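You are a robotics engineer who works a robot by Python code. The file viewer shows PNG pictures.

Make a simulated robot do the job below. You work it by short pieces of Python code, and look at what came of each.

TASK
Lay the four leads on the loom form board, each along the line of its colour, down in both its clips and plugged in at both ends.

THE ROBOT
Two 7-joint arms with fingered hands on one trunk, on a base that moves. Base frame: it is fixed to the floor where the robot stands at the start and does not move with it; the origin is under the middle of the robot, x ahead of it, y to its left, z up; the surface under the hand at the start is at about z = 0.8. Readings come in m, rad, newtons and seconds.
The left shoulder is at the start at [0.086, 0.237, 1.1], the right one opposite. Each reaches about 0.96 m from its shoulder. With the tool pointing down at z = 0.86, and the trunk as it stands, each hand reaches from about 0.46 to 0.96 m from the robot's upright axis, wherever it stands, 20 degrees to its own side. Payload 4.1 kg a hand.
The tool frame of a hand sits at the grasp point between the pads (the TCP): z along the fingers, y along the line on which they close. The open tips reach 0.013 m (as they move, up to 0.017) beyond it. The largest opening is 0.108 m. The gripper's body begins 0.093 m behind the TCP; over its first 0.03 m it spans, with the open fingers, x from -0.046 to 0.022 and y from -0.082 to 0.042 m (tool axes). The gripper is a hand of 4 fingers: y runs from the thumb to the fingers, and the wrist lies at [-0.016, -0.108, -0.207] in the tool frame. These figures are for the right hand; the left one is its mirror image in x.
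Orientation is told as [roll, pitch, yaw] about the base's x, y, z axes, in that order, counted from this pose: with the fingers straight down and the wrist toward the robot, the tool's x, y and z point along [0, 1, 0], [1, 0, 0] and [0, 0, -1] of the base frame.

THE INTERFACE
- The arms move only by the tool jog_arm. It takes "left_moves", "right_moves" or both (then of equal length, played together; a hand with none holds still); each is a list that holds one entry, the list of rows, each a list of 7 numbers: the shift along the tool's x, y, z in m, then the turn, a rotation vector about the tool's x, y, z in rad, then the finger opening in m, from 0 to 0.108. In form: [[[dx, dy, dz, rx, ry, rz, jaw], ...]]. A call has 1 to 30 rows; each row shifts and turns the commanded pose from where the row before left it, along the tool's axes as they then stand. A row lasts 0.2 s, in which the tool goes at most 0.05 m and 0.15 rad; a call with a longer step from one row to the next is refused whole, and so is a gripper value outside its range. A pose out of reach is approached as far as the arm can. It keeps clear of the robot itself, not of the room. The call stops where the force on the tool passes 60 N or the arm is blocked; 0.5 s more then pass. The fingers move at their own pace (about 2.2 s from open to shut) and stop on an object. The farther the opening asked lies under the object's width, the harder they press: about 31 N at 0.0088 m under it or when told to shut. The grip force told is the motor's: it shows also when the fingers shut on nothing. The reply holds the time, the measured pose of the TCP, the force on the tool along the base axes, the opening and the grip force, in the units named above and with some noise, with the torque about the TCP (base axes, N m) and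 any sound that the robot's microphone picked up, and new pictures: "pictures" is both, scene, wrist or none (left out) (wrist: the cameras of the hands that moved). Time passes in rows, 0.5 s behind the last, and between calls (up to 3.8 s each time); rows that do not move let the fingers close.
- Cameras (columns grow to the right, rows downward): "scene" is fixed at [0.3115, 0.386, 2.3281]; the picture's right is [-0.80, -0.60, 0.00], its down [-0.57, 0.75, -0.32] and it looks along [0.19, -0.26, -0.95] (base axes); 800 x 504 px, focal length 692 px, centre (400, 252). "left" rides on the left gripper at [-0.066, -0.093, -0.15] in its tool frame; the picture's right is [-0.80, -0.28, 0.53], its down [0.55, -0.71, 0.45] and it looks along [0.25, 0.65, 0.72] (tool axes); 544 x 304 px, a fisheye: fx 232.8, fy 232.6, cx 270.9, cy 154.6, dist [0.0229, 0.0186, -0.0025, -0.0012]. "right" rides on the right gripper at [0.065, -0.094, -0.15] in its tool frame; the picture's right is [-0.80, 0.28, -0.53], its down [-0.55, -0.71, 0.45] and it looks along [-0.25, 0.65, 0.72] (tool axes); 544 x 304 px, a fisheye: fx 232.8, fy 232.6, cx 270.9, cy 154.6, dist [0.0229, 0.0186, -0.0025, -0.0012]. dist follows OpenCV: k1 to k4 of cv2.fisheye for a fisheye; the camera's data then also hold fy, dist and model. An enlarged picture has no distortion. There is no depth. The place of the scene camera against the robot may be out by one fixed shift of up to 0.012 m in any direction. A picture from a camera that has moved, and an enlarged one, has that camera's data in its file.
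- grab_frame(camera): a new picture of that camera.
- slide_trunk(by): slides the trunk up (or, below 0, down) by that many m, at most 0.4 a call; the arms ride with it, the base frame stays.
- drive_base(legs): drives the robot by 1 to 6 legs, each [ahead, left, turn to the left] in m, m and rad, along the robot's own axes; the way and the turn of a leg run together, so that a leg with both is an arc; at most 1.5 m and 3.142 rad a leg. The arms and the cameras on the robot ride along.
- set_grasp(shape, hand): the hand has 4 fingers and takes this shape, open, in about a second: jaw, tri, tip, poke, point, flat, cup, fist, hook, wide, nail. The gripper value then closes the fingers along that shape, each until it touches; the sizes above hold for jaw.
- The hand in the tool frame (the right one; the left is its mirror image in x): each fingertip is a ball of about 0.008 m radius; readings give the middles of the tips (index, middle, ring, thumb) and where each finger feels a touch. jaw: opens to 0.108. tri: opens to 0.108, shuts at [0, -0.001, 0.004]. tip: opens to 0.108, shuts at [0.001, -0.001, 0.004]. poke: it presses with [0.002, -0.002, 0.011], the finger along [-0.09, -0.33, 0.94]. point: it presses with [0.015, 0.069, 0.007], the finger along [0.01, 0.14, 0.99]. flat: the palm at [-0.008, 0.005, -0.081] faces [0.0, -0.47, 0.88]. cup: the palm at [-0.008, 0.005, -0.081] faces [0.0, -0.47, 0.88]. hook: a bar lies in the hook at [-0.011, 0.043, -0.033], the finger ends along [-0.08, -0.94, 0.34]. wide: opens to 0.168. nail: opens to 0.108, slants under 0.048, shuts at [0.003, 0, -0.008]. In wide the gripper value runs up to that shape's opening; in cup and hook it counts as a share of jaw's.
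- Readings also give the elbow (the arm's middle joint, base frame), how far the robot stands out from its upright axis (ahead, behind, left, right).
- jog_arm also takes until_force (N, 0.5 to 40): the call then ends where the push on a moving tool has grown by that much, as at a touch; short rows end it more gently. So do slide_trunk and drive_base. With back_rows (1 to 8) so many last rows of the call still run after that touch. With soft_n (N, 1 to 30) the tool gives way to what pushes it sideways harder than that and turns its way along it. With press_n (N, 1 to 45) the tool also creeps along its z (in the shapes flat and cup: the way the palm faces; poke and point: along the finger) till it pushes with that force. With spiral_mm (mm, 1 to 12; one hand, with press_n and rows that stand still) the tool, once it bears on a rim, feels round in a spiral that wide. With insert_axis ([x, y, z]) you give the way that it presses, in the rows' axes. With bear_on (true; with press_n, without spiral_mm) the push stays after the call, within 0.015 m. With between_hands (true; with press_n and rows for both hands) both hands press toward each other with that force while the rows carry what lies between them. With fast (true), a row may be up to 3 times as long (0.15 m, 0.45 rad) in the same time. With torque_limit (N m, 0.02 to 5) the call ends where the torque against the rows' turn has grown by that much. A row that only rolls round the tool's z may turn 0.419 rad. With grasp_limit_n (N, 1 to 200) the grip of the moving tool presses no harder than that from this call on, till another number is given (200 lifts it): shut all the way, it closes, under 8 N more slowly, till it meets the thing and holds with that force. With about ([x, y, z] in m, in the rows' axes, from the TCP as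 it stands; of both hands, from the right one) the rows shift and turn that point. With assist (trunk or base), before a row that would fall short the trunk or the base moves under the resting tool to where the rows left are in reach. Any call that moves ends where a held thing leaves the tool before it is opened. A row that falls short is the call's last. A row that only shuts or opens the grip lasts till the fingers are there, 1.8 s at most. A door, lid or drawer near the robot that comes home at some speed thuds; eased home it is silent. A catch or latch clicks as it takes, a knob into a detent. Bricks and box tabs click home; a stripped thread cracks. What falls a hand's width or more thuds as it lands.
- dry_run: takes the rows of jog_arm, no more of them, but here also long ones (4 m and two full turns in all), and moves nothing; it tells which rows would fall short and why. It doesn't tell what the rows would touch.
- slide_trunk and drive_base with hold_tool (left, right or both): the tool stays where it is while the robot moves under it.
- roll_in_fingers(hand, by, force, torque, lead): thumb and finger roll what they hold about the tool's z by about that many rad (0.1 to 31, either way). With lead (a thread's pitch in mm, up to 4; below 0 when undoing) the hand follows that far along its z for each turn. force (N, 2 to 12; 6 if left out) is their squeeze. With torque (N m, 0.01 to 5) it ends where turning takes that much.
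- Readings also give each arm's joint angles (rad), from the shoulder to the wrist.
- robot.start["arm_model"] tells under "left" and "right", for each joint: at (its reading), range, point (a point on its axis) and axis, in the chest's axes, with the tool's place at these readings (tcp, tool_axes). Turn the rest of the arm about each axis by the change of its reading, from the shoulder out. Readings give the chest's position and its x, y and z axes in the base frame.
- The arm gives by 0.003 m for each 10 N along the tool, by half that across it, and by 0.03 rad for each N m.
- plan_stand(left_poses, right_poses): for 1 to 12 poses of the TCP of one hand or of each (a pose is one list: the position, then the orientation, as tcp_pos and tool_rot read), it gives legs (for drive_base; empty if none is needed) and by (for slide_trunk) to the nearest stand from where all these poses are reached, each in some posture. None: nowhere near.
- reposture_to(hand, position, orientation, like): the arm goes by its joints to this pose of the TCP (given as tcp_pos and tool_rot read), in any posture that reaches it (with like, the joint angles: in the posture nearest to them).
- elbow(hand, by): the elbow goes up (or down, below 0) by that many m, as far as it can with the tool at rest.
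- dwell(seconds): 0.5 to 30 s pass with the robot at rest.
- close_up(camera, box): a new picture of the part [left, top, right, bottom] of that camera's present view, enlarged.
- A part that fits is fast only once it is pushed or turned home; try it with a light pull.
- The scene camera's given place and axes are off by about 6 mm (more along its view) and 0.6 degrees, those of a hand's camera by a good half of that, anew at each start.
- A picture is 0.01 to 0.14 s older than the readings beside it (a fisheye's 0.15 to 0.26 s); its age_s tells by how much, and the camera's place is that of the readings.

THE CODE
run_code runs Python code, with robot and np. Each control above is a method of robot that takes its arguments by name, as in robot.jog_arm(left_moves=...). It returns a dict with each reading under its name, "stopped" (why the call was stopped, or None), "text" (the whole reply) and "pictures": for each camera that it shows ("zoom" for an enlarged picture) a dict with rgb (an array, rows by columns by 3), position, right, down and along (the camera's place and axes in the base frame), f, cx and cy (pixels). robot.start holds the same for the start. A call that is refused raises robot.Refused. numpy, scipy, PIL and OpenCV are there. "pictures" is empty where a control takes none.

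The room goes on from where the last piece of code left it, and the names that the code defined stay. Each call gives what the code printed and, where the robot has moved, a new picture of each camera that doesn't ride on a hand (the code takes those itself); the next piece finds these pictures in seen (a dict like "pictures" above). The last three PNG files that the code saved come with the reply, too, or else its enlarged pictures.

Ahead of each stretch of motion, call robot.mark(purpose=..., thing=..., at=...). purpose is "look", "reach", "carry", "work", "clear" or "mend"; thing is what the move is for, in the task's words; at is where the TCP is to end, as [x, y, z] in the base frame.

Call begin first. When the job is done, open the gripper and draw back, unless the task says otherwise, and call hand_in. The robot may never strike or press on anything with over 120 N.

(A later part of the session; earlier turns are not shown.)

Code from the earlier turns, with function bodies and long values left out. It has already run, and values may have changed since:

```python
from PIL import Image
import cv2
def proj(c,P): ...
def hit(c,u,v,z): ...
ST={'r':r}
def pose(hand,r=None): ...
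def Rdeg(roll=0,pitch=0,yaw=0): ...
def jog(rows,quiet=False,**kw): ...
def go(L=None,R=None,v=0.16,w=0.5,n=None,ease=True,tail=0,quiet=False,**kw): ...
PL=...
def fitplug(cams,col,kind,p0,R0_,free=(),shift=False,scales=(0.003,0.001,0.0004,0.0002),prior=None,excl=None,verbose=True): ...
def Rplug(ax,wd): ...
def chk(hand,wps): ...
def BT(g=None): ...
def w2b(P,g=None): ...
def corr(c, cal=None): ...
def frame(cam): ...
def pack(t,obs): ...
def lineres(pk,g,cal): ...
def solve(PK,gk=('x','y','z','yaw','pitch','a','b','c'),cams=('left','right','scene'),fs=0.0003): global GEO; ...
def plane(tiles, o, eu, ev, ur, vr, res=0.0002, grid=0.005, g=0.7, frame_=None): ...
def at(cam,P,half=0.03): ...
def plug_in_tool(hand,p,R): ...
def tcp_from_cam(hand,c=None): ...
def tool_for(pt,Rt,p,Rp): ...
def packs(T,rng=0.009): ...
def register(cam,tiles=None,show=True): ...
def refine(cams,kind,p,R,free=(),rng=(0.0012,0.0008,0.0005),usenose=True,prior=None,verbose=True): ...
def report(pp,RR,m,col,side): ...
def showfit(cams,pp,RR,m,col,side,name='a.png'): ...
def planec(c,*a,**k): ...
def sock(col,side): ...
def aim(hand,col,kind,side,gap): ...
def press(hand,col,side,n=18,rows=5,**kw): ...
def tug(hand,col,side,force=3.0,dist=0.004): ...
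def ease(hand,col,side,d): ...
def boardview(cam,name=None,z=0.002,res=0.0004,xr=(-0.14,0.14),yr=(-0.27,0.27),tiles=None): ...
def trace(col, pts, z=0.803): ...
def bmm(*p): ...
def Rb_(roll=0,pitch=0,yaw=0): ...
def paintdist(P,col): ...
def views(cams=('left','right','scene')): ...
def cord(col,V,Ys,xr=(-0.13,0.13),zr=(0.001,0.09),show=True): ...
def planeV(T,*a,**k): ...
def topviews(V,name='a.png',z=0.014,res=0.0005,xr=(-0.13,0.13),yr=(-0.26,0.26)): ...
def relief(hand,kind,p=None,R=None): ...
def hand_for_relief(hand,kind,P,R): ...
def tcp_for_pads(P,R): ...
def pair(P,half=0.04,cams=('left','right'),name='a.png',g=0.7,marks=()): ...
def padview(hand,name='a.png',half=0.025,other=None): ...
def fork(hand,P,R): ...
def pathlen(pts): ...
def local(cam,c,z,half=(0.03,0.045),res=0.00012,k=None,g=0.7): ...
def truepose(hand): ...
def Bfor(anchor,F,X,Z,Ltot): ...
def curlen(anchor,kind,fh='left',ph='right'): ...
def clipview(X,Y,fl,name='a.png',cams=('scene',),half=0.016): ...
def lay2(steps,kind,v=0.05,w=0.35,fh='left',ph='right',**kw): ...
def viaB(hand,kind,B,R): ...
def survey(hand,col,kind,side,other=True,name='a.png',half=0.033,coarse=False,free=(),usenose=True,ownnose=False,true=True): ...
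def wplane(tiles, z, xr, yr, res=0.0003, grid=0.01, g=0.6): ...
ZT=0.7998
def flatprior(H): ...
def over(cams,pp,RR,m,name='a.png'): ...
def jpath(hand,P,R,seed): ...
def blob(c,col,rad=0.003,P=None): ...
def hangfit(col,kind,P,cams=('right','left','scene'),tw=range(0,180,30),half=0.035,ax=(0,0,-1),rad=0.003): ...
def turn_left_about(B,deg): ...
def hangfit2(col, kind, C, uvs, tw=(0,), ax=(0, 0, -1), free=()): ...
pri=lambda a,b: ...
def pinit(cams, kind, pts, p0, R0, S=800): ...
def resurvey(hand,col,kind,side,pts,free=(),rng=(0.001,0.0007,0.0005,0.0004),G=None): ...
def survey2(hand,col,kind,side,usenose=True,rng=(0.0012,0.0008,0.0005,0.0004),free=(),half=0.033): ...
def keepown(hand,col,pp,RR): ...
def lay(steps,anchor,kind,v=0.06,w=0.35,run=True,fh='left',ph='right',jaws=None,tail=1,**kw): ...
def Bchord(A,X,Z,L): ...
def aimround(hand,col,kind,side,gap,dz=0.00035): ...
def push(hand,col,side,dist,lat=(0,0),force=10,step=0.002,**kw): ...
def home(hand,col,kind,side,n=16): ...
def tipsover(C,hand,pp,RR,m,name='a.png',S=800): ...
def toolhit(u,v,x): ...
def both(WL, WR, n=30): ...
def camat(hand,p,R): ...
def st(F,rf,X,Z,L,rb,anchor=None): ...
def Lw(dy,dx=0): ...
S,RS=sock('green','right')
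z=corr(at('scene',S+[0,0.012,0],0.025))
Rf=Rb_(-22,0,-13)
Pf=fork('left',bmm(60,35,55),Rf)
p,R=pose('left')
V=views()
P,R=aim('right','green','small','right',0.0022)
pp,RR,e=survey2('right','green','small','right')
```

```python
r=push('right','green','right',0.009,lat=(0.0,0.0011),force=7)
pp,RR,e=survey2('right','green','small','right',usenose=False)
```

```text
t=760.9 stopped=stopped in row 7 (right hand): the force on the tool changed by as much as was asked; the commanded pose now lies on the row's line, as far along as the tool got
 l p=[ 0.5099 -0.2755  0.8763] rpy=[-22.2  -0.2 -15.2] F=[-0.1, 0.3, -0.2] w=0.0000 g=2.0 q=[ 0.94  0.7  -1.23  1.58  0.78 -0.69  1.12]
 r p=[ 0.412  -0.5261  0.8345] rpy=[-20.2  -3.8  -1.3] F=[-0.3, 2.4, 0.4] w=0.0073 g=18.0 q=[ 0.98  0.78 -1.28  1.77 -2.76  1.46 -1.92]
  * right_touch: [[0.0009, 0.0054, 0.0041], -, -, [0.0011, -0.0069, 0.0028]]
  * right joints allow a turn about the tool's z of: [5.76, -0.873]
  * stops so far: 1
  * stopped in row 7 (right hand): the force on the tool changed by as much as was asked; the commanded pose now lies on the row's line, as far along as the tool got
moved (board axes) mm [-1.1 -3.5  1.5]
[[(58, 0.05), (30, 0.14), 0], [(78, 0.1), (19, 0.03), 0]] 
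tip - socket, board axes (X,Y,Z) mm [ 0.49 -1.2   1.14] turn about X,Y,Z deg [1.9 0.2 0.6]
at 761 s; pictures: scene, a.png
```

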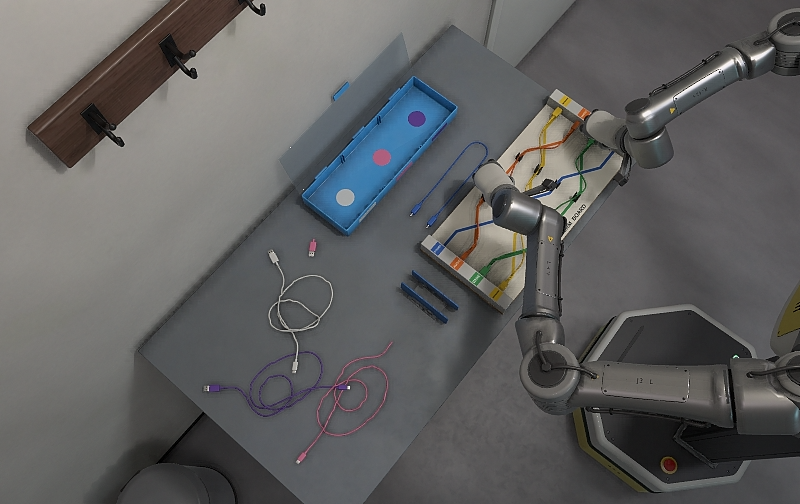

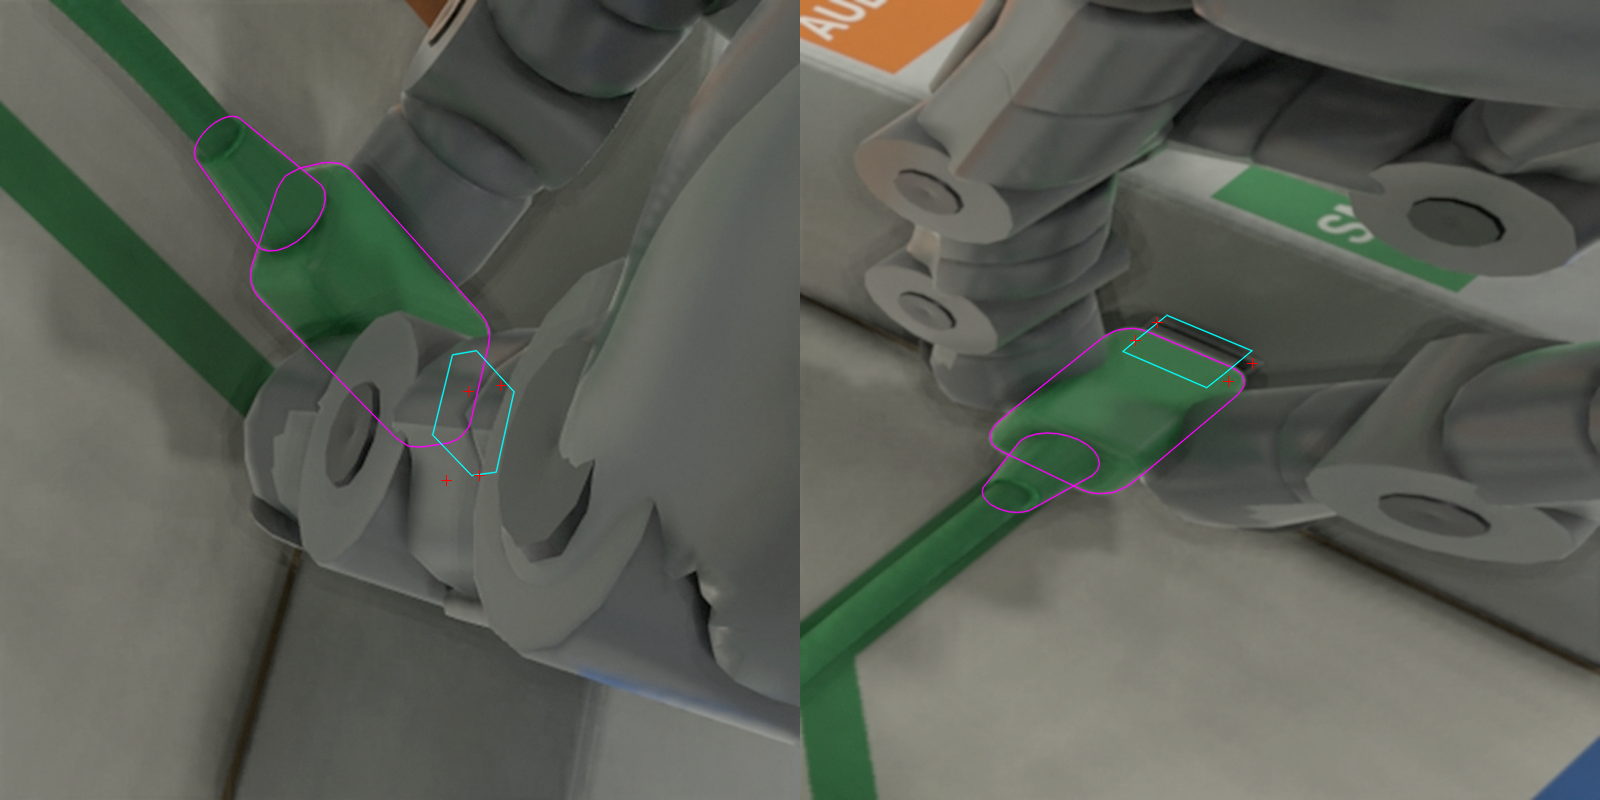

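```python
S,RS=sock('green','right'); z=at('left',S+[0,0.003,0],0.012)
im=cv2.resize(z['rgb'],None,fx=900/z['rgb'].shape[0],fy=900/z['rgb'].shape[0],interpolation=cv2.INTER_CUBIC).astype(float)
im=np.clip((im-im.min())/(np.percentile(im,99)-im.min()),0,1)**0.8*255; Image.fromarray(im.astype(np.uint8)).save('a.png')
```

```text
at 761 s; pictures: a.png
```

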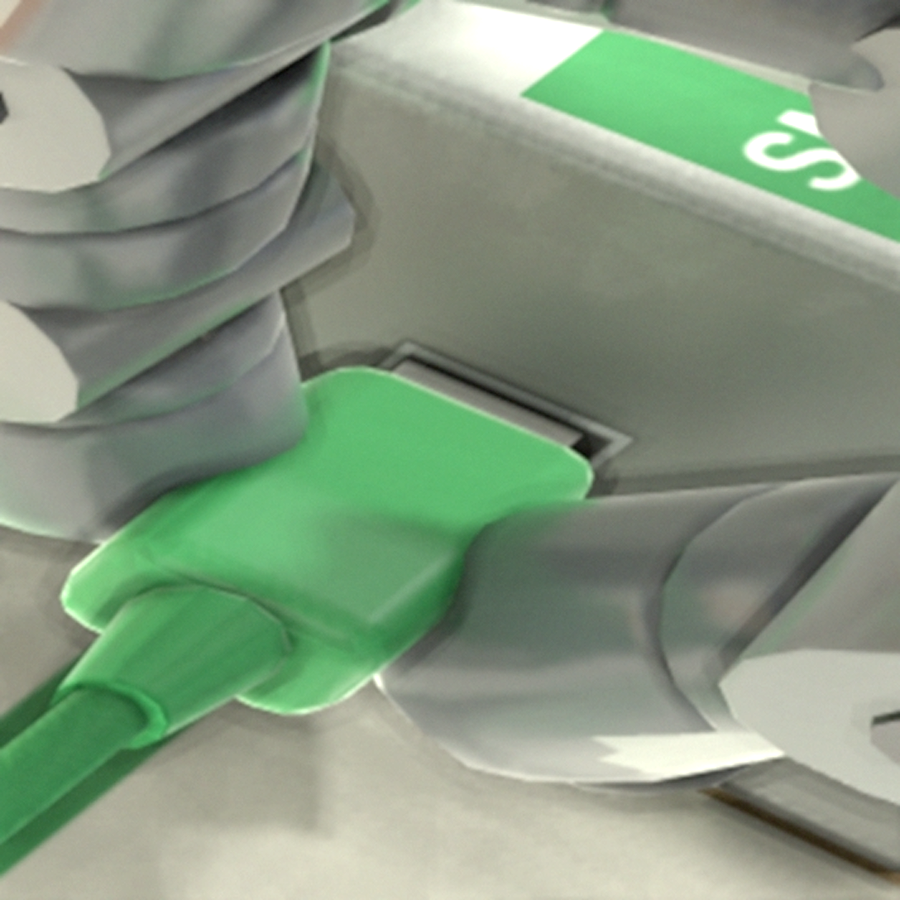

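```python
p,R=pose('right'); l=R.T@BT()[1]@np.array([-0.0004,0,0]); ax=[float(x) for x in R.T@RS[:,0]]
r=jog({'right':[[*map(float,l),0,0,0,0.0]]+[[0,0,0,0,0,0,0.0]]*4},press_n=14,insert_axis=ax)
print((BT()[1].T@(pose('right')[0]-p)*1e3).round(1),r.get('right_mean force'))
pp,RR,e=survey2('right','green','small','right',usenose=False)
```

```text
t=762.4 stopped=None
 l p=[ 0.5115 -0.275   0.8775] rpy=[-22.2  -0.2 -15.2] F=[-0.4, 0.4, -0.1] w=0.0000 g=2.5 q=[ 0.94  0.7  -1.23  1.58  0.78 -0.69  1.12]
 r p=[ 0.4107 -0.5285  0.8342] rpy=[-19.9  -3.7  -1.1] F=[0.7, 10.8, -0.3] w=0.0073 g=18.0 q=[ 0.98  0.79 -1.28  1.78 -2.76  1.45 -1.92]
  * right_touch: [[0.0004, 0.0058, 0.0048], -, -, [0.0015, -0.0064, 0.0031]]
  * right joints allow a turn about the tool's z of: [5.76, -0.873]
  * stops so far: 1
[-1.2 -2.4 -0.3] [0.77, 9.88, -0.4]
[[(64, 0.05), (31, 0.1), 0], [(71, 0.1), (18, 0.05), 0]] 
tip - socket, board axes (X,Y,Z) mm [ 0.02 -2.77  1.26] turn about X,Y,Z deg [4.2 0.3 0.6]
at 762 s; pictures: scene, a.png
```

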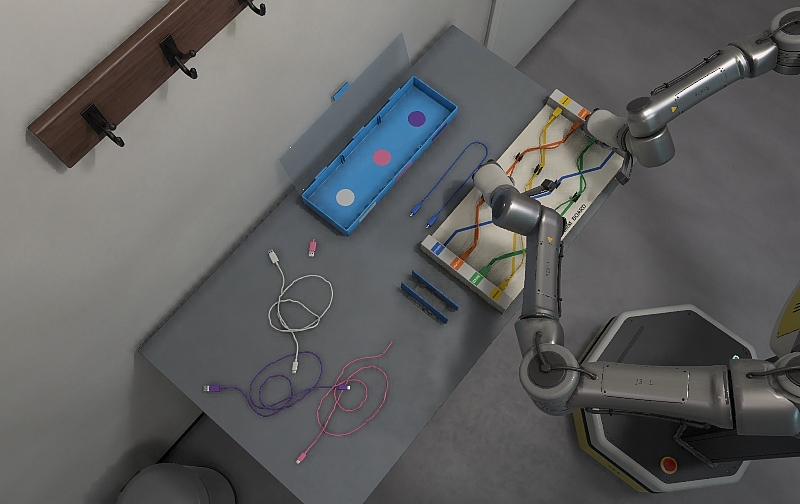

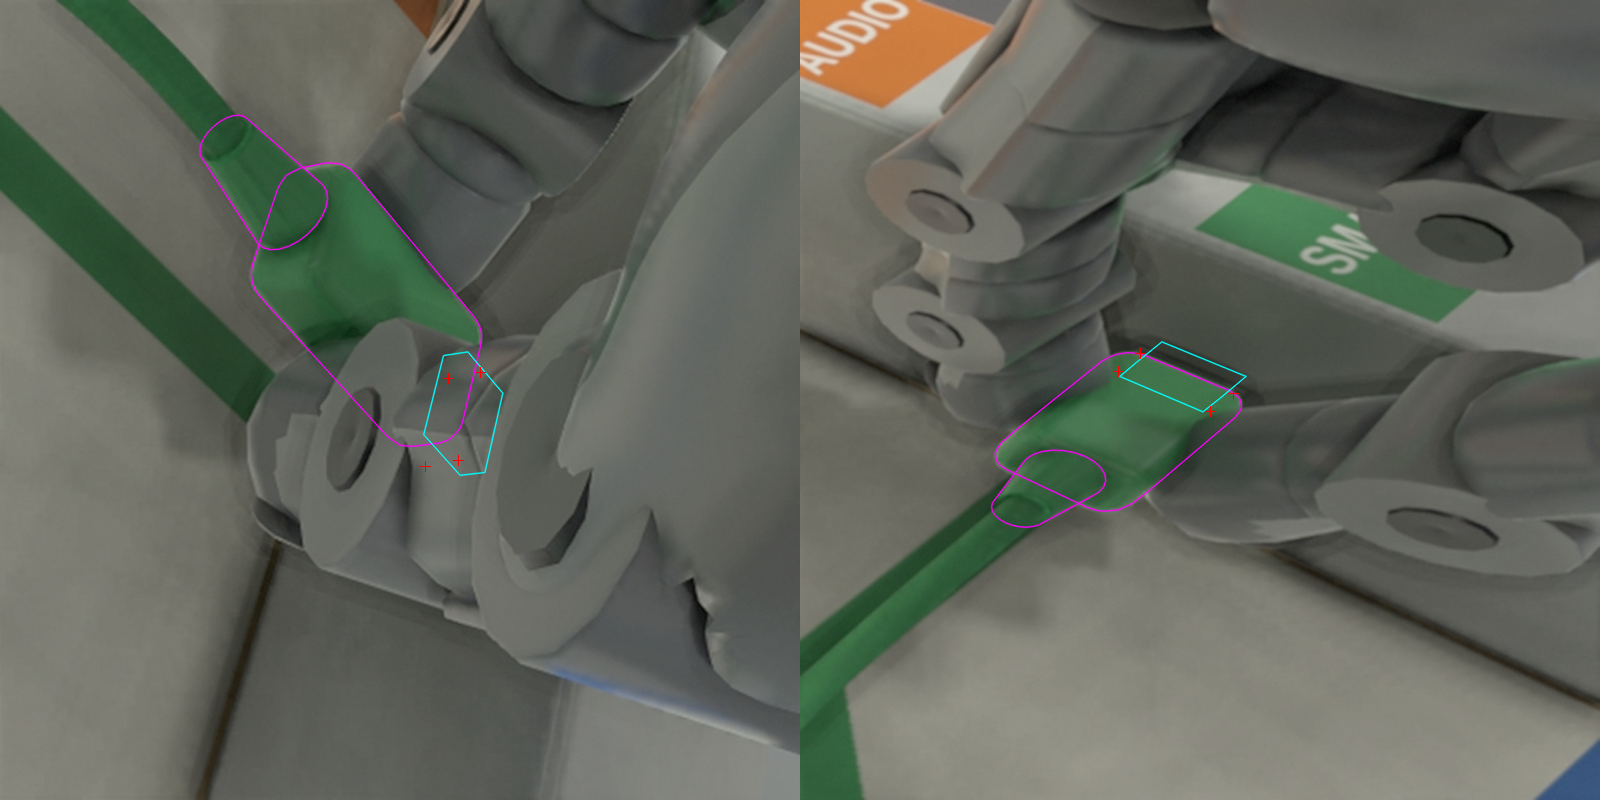

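```python
p,R=pose('right'); l=R.T@np.array([0,0,-0.0011]); ax=[float(x) for x in R.T@RS[:,0]]
r=jog({'right':[[*map(float,l),0,0,0,0.0]]+[[0,0,0,0,0,0,0.0]]*4},press_n=17,insert_axis=ax)
print((BT()[1].T@(pose('right')[0]-p)*1e3).round(1),r.get('right_mean force'))
pp,RR,e=survey2('right','green','small','right',usenose=False)
```

```text
t=763.9 stopped=None
 l p=[ 0.5116 -0.2745  0.8775] rpy=[-22.2  -0.2 -15.2] F=[0.0, 0.3, -0.6] w=0.0000 g=2.3 q=[ 0.94  0.7  -1.23  1.58  0.78 -0.69  1.12]
 r p=[ 0.4117 -0.5319  0.8346] rpy=[-19.8  -3.9  -1. ] F=[1.1, 15.4, -1.8] w=0.0078 g=18.0 q=[ 0.98  0.8  -1.28  1.78 -2.76  1.44 -1.92]
  * right_touch: [[0.001, 0.0061, 0.0036], -, -, [0.0007, -0.0069, 0.0034]]
  * right joints allow a turn about the tool's z of: [5.76, -0.873]
  * heard: snap
  * stops so far: 1
[ 1.1 -3.4  0.4] [0.9, 12.95, -0.95]
[[(63, 0.03), (31, 0.12), 0], [(76, 0.08), (22, 0.05), 0]] 
tip - socket, board axes (X,Y,Z) mm [-0.22 -5.93  1.07] turn about X,Y,Z deg [1.6 1.  0.4]
at 764 s; pictures: scene, a.png
```

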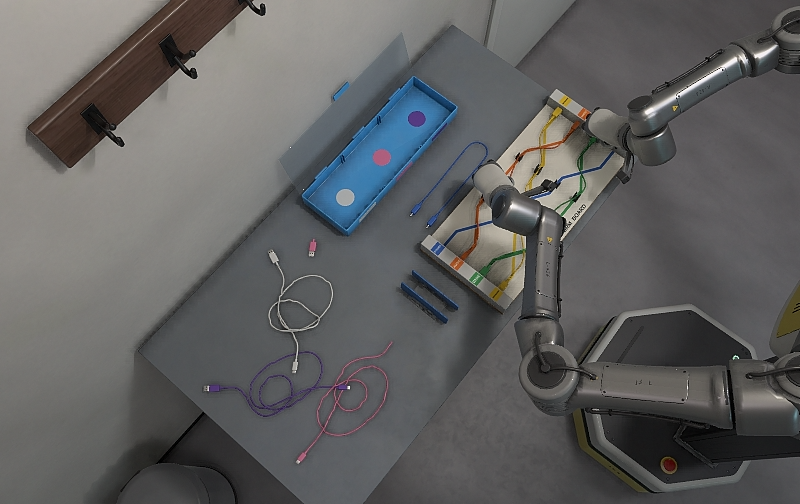

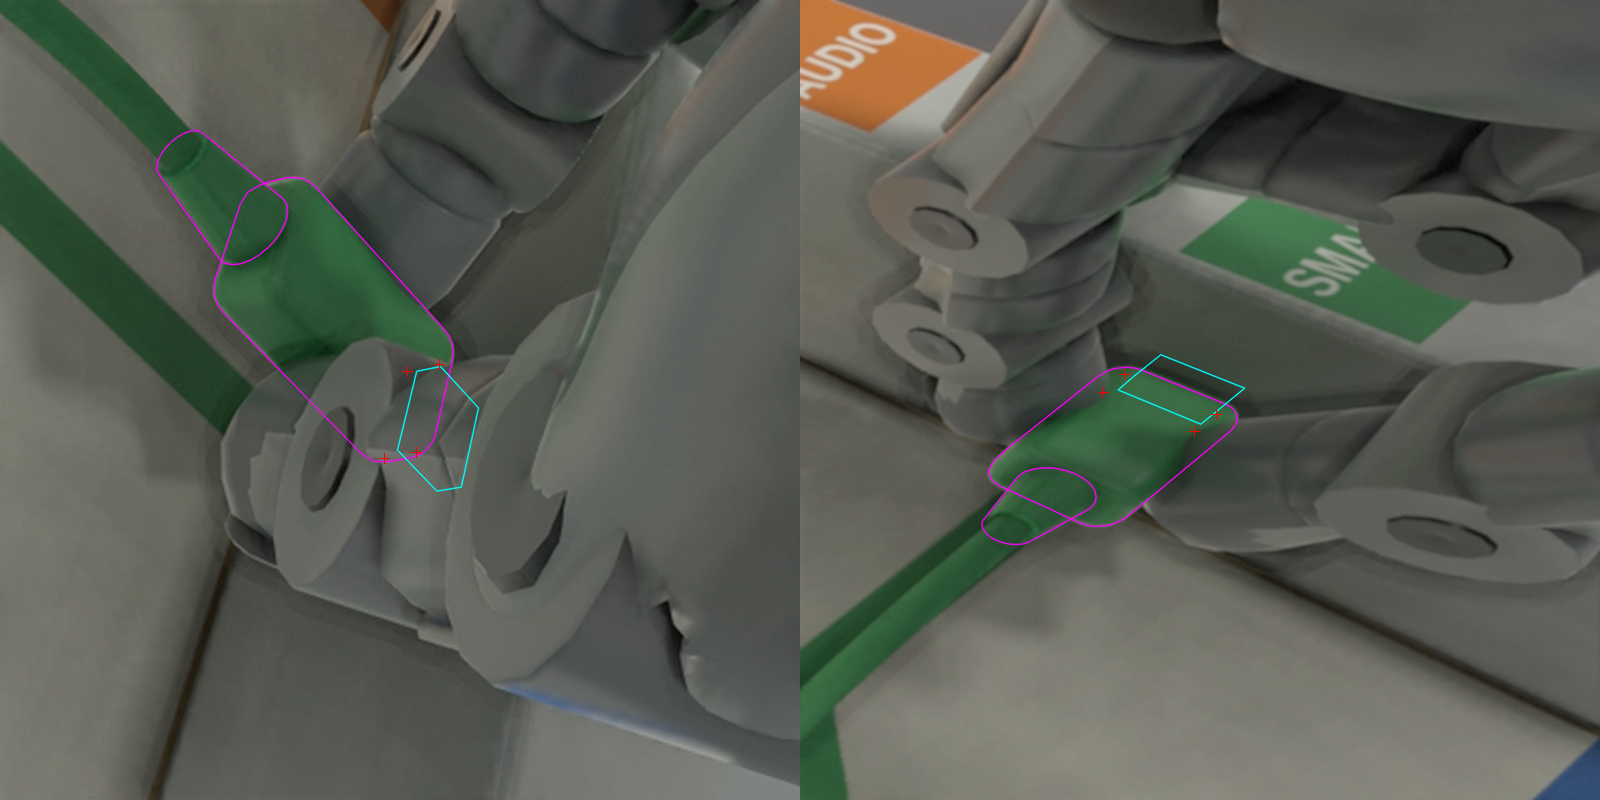

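```python
r=ease('right','green','right',0.0106)
pp,RR,e=survey2('right','green','small','right',usenose=False)
```

```text
t=765.2 stopped=None
 l p=[ 0.5116 -0.2764  0.8768] rpy=[-22.2  -0.2 -15.2] F=[-0.6, -0.4, 0.5] w=0.0000 g=2.5 q=[ 0.94  0.7  -1.23  1.58  0.78 -0.69  1.12]
 r p=[ 0.411  -0.5307  0.8332] rpy=[-20.   -3.7  -1.4] F=[-0.9, -1.2, 1.8] w=0.0077 g=17.9 q=[ 0.98  0.78 -1.29  1.77 -2.76  1.45 -1.92]
  * right_touch: [[0.0013, 0.0056, 0.0036], -, -, [-0.0004, -0.0075, 0.0034]]
  * right joints allow a turn about the tool's z of: [5.76, -0.873]
  * stops so far: 1
moved (board axes) mm [-0.7  1.2 -1.4] mean force [0.2, -0.39, 1.42]
[[(63, 0.04), (32, 0.12), 0], [(79, 0.1), (22, 0.06), 0]] 
tip - socket, board axes (X,Y,Z) mm [-0.22 -5.73  1.22] turn about X,Y,Z deg [-1.3  1.2 -0. ]
at 765 s; pictures: scene, a.png
```

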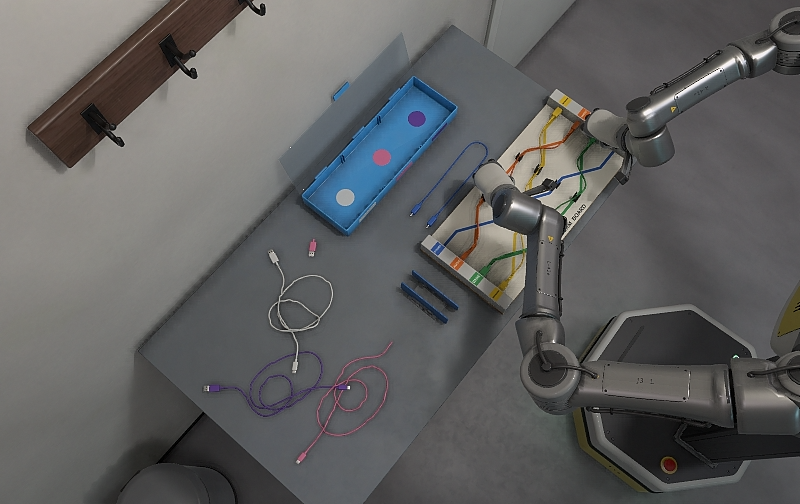

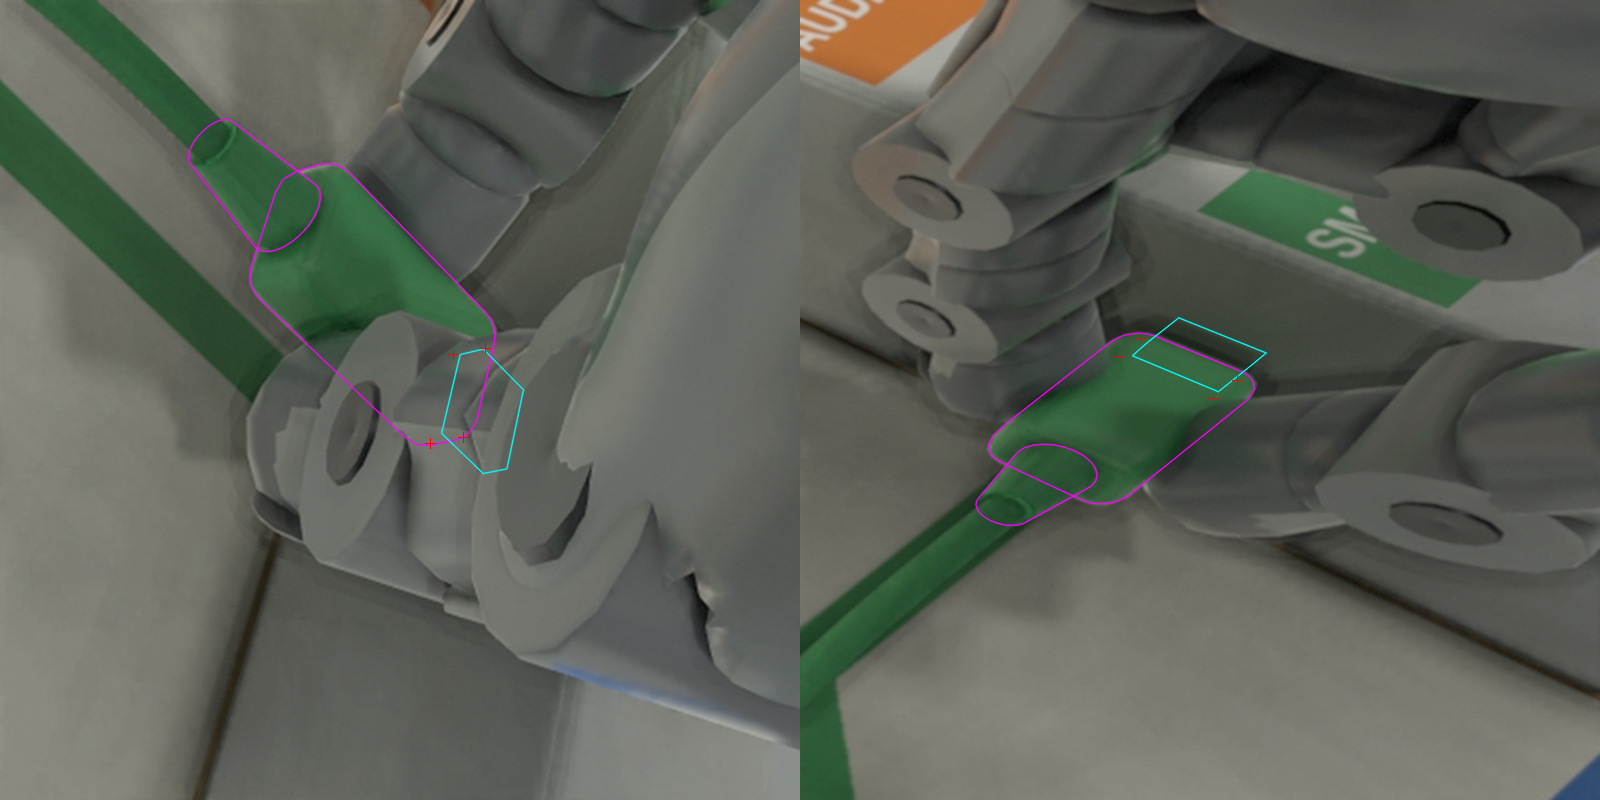

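```python
r=ease('right','green','right',0.0011)
pp,RR,e=survey2('right','green','small','right',usenose=False)
```

```text
t=766.5 stopped=None
 l p=[ 0.5117 -0.2765  0.8768] rpy=[-22.2  -0.2 -15.2] F=[0.8, -0.5, -0.1] w=0.0000 g=2.2 q=[ 0.94  0.7  -1.23  1.58  0.78 -0.69  1.12]
 r p=[ 0.411  -0.5304  0.8332] rpy=[-20.   -3.7  -1.4] F=[0.6, -3.4, 0.8] w=0.0077 g=17.6 q=[ 0.98  0.78 -1.29  1.77 -2.76  1.45 -1.92]
  * right_touch: [[0.0009, 0.0053, 0.0048], -, -, [-0.0008, -0.007, 0.0033]]
  * right joints allow a turn about the tool's z of: [5.76, -0.873]
  * stops so far: 1
moved (board axes) mm [-0.   0.3  0. ] mean force [0.07, -3.6, 1.01]
[[(59, 0.05), (32, 0.17), 0], [(75, 0.08), (24, 0.04), 0]] 
tip - socket, board axes (X,Y,Z) mm [-0.24 -5.6   1.33] turn about X,Y,Z deg [-1.9  1.5  0. ]
at 766 s; pictures: scene, a.png
```

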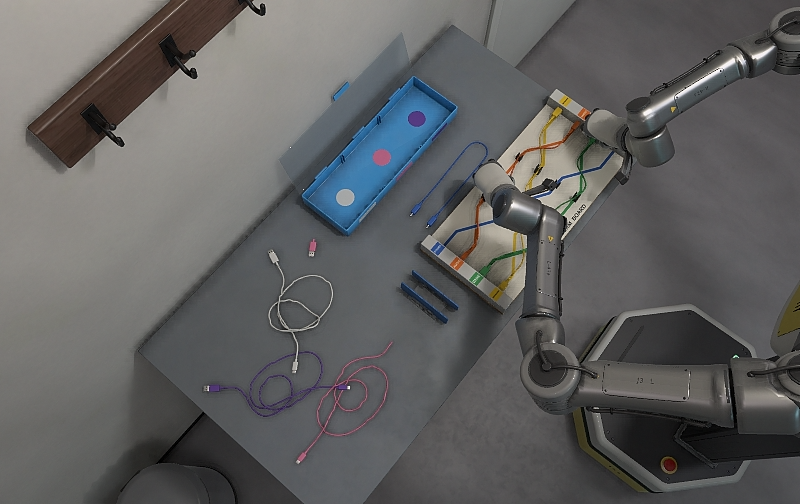

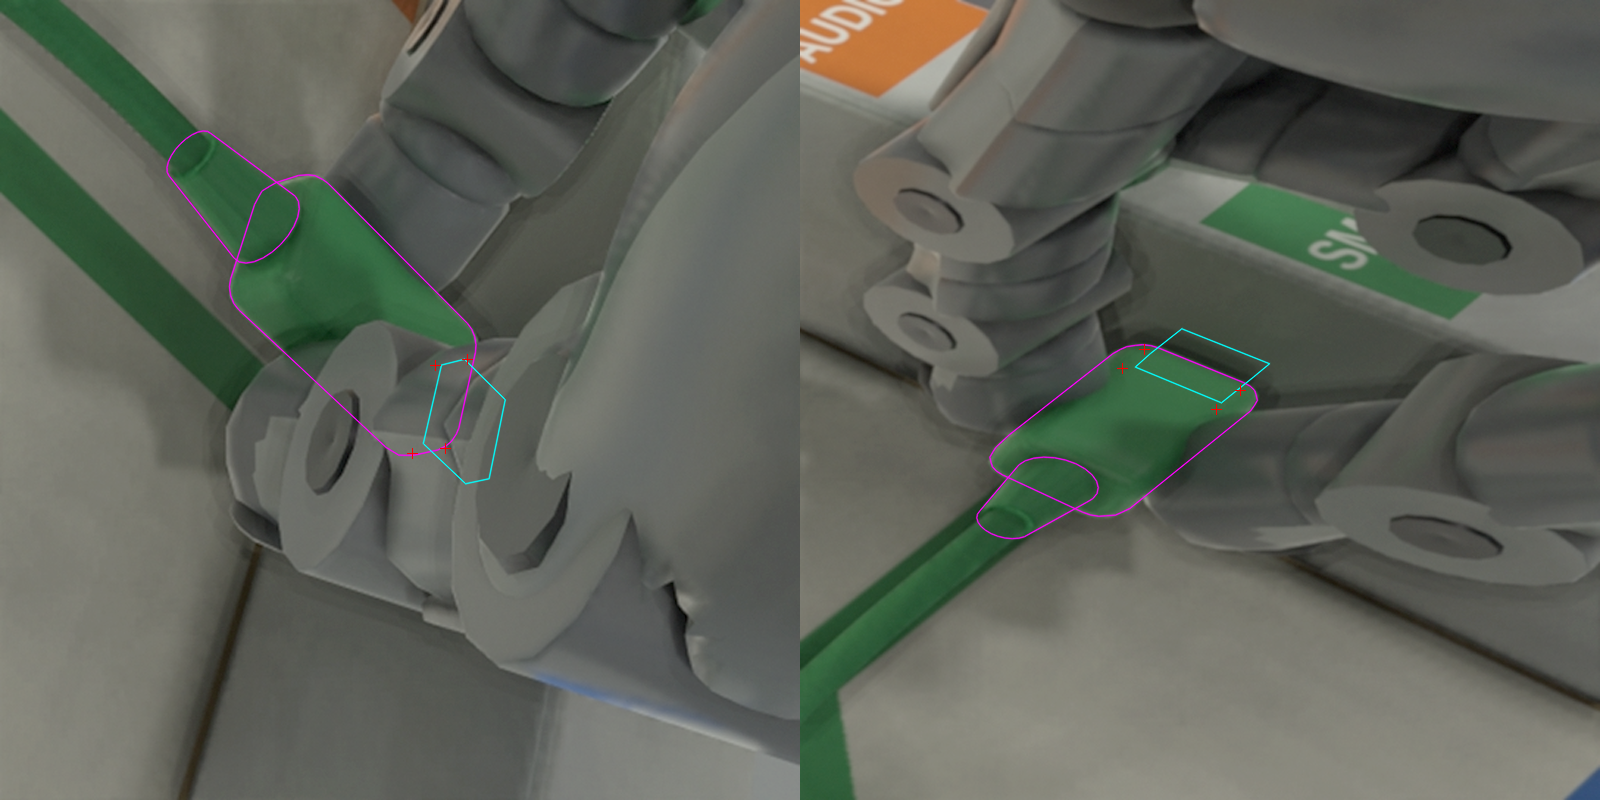

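```python
p,R=pose('right'); S,RS=sock('green','right'); f_=R.T@RS[:,0]*0.0012
robot.mark(purpose='clear',thing='green lead, small plug',at=[float(x) for x in bmm(20,-200,130)])
r=jog({'right':[[*map(float,f_),0,0,0,0.0],[0,0,0,0,0,0,0.026],[0,0,0,0,0,0,0.026]]},quiet=True); print(r['right_gripper_width'],r.get('right_touch'))
p,R=pose('right'); up_=BT()[1]@np.array([0,0.2,1.0])
WR=[(p+up_*0.04,R,0.026),(bmm(25,-200,130),Rb_(8,0,10),0.028)]
pl,Rl=pose('left'); WL=[(pl+[0.04,0.05,0.02],Rdeg(-12,0,-8),0.015),(np.array([0.64,-0.148,0.875]),Rdeg(0,-2,0),0.027)]
chk('left',WL+[((0.647,-0.145,0.813),Rdeg(0,-2,0))]); chk('right',WR)
robot.mark(purpose='reach',thing='blue lead, first plug',at=[0.647,-0.145,0.813])
P_,rows=both(WL,WR,12)
for h in rows: rows[h]+=[[0,0,0,0,0,0,rows[h][-1][6]]]*2
r=jog(rows)
V=views(); topviews(V,'b.png',z=0.012,xr=(-0.13,0.13))
pair(np.array([0.625,-0.14,0.805]),0.055,('left','scene'),'a.png')
```

```text
0.0267 None
left min elbow z 1.120 max err 0.0001 min margin 0.84 q [ 1.05  0.46 -1.34  0.87  0.71 -0.68  1.04]
right min elbow z 1.151 max err 0.0000 min margin 0.12 q [ 1.    1.01 -1.07  1.64 -2.14  0.91 -2.3 ]
t=771.8 stopped=None
 l p=[ 0.6399 -0.149   0.8759] rpy=[ 0.1 -1.9 -0.1] F=[1.0, -0.3, 0.6] w=0.0249 g=0.0 q=[ 1.09  0.59 -1.3   1.13  0.7  -0.85  1.08]
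 r p=[ 0.4637 -0.5166  0.9403] rpy=[ 7.9 -0.3  7.8] F=[0.4, 0.4, -0.8] w=0.0279 g=0.0 q=[ 1.    1.02 -1.07  1.66 -2.15  0.91 -2.28]
  * left joints allow a turn about the tool's z of: [0.524, -1.047]
  * right joints allow a turn about the tool's z of: [5.76, -0.349]
  * stops so far: 1
at 772 s; pictures: scene, b.png, a.png
```

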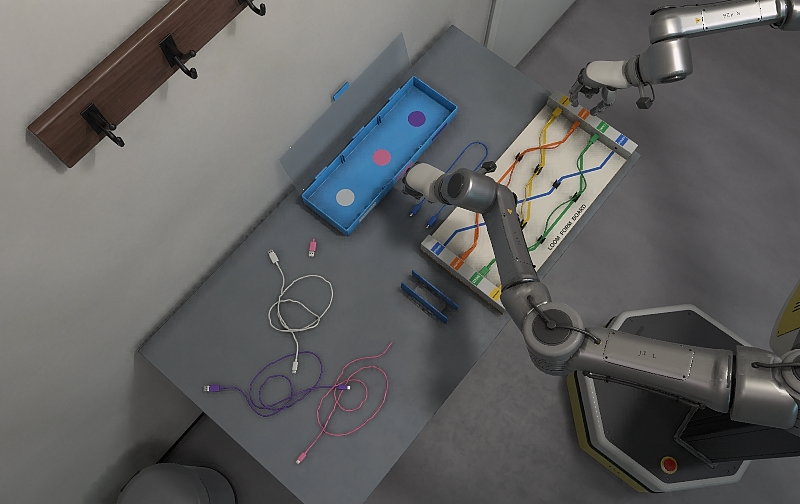

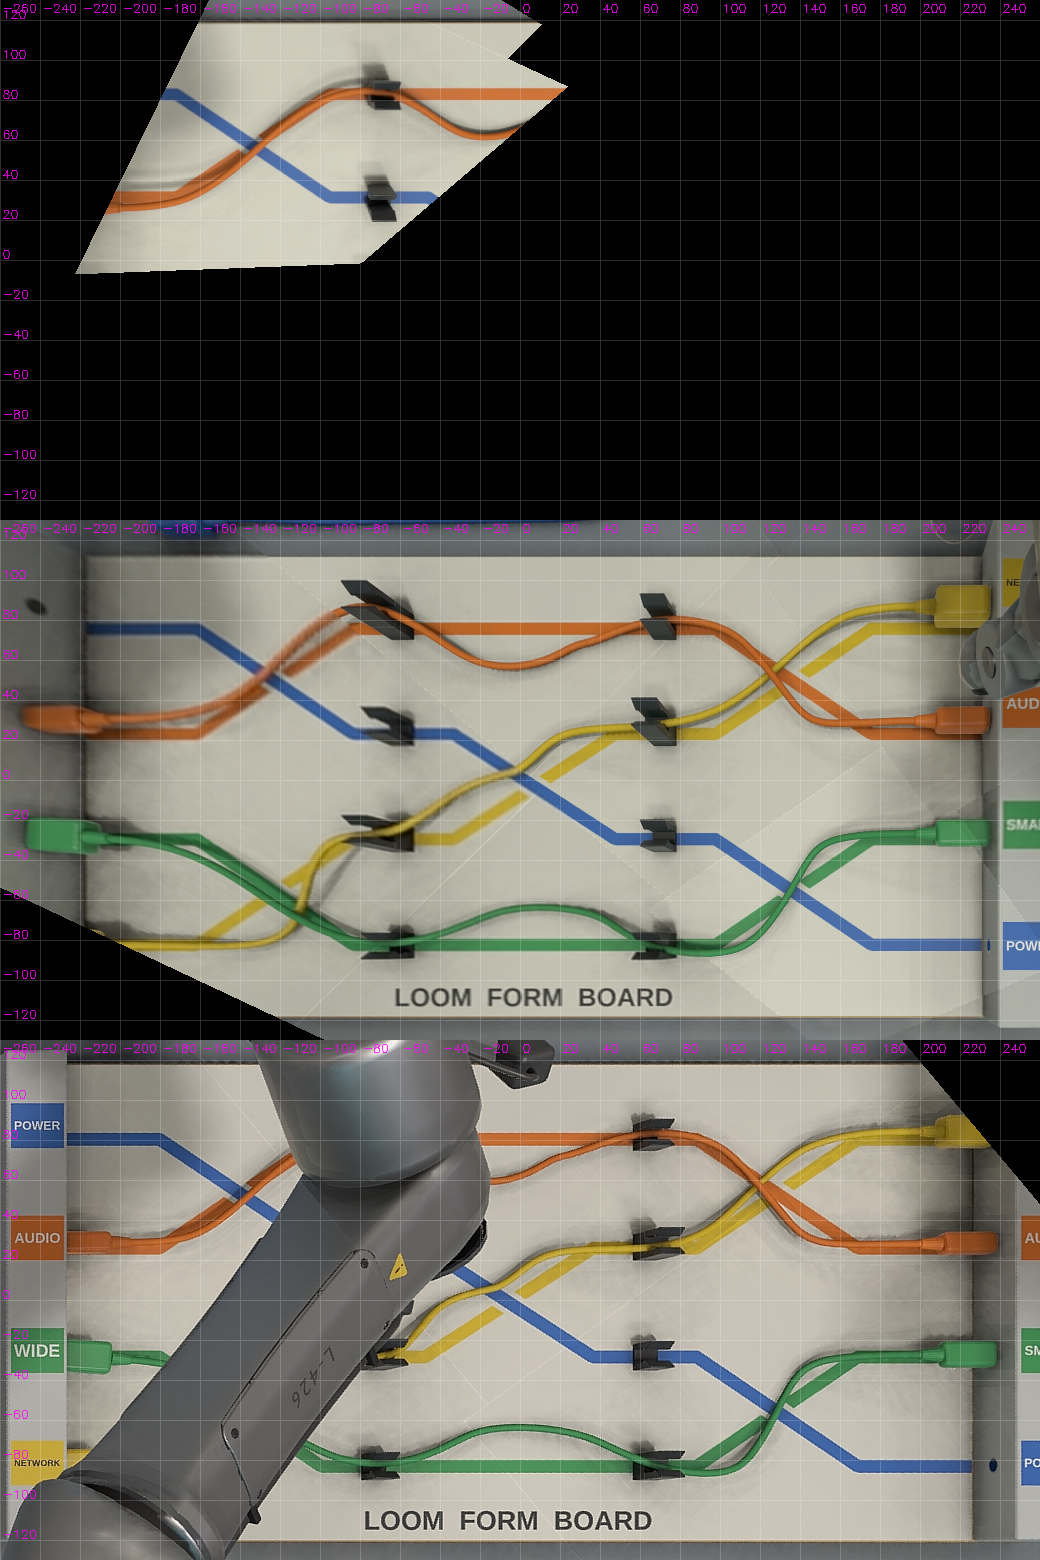

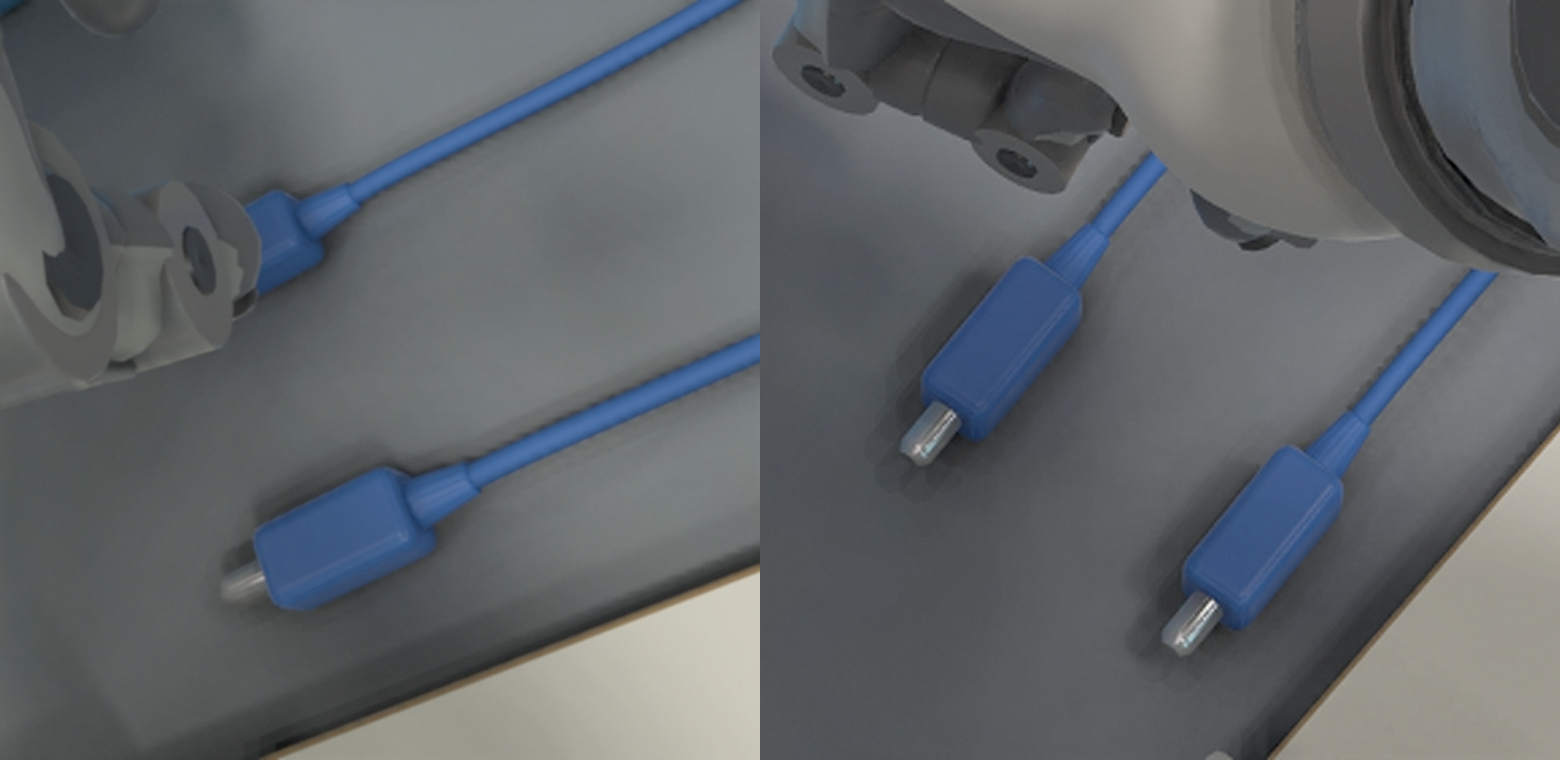

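```python
PL['pow']={'L':0.026,'W':0.0115,'H':0.0115,'r':0.0024,'nose':(0.0095,0.0055,0.0055),'rel':(0.01,0.0036,0.0024)}
Pn=np.array([0.599,-0.135,0.8056]); C=[corr(at(c,Pn,0.032)) for c in('left','scene')]
b=[blob(c,'blue',0.004,Pn) for c in C]; Q=[hit(c,*x,ZT+0.0057) for c,x in zip(C,b)]; print(Q)
C[1]['position']=C[1]['position']+(Q[0]-Q[1])
Ra=Rplug([0,1,0],[-1,0,0]); p1,R1,m,sh=fitplug(C,'blue','pow',Q[0]+[0,0.013,0],Ra,free=('W','H'),shift=True,prior=flatprior(0.0115))
PL['pow'].update(W=m['W'],H=m['H']); C[1]['position']=C[1]['position']-sh
p1,R1,m=refine(C,'pow',p1,R1,free=('W','H','r'),prior=flatprior(m['H']),usenose=False); print(p1,R1[:,0],m)
over(C,p1,R1,m)
```

```text
[array([ 0.59679949, -0.12906786,  0.8055    ]), array([ 0.59796723, -0.13071421,  0.8055    ])]
plug front [ 0.5969 -0.1143  0.8055] axis [ 0.007  1.    -0.   ] width dir [-1.     0.007  0.   ] {'W': np.float64(0.0121), 'H': np.float64(0.0118)} shift [-0.0009  0.0009  0.004 ] [(276, 0.04), (218, 0.05)]
[[(124, 0.03), (33, 0.1), 0], [(118, 0.03), (31, 0.09), 0]] {'L': np.float64(0.026), 'W': np.float64(0.012), 'H': np.float64(0.0117), 'r': np.float64(0.0025), 'nose': array([0.0095, 0.0055, 0.0055]), 'rel': array([0.01  , 0.0036, 0.0024])}
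[ 0.59685433 -0.11421494  0.80566141] [8.50295680e-03 9.99963557e-01 7.65002986e-04] {'L': 0.026, 'W': np.float64(0.012035200939845605), 'H': np.float64(0.011722818166709347), 'r': np.float64(0.0025375166772082765), 'nose': (0.0095, 0.0055, 0.0055), 'rel': (0.01, 0.0036, 0.0024)}
at 772 s; pictures: a.png
```

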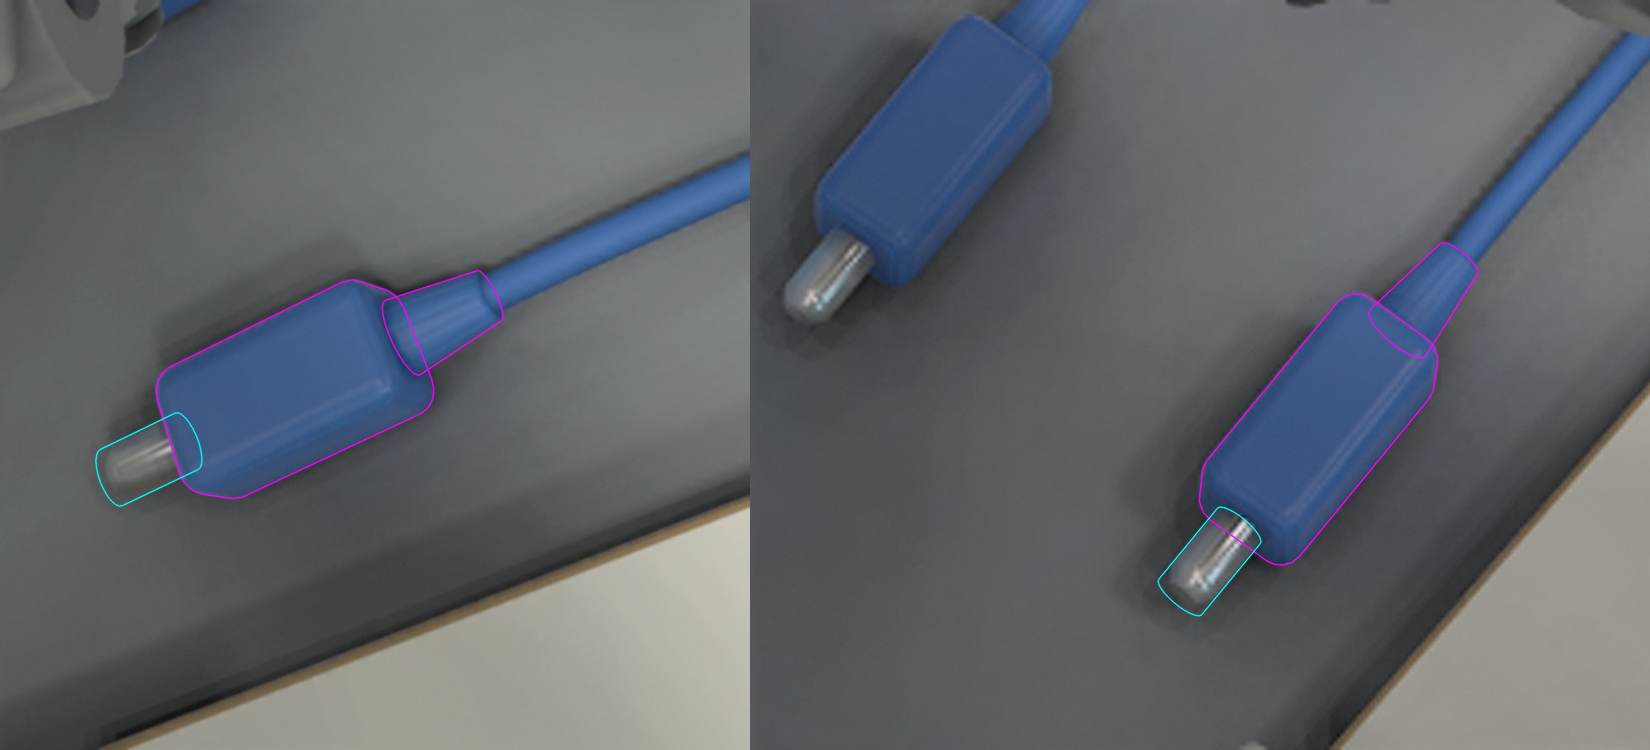

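```python
PL['pow'].update(W=0.0119,H=0.0119,r=0.0025,nose=(0.0095,0.0054,0.0054))
offs=C[1]['position']-corr(at('scene',Pn,0.032))['position']
Pf=np.array([0.646,-0.130,0.8057]); C2=[corr(at(c,Pf,0.025)) for c in('left','scene')]; C2[1]['position']=C2[1]['position']+offs
Q=hit(C2[1],*blob(C2[1],'blue',0.004,Pf),ZT+0.0059)
p2,R2,m,_=fitplug(C2[1:],'blue','pow',Q+[0,0.014,0],Ra,prior=flatprior(0.0119))
p2,R2,m=refine(C2,'pow',p2,R2,prior=flatprior(0.0119),usenose=False); print(p2,R2[:,0]); over(C2,p2,R2,m)
pc,Rc=tcp_from_cam('left'); print(pc,pose('left')[0],ST['r']['left_fingertips'])
```

```text
plug front [ 0.6449 -0.1145  0.8058] axis [ 0.01  1.   -0.  ] width dir [-1.     0.01   0.003] {} shift [0. 0. 0.] [(218, 0.1)]
[[(54, 0.04), (34, 0.02), 0], [(120, 0.04), (31, 0.1), 0]] 
[ 0.64489258 -0.11457874  0.80575395] [ 9.72951127e-03  9.99952643e-01 -2.19308579e-04]
[ 0.63916659 -0.14576654  0.8735752 ] [ 0.6399 -0.149   0.8759] [[0.0002, 0.0214, 0.0037], [0.0087, -0.0041, -0.0515], [0.0273, -0.0072, -0.06], [0.0011, -0.0223, 0.0032]]
at 772 s; pictures: a.png
```

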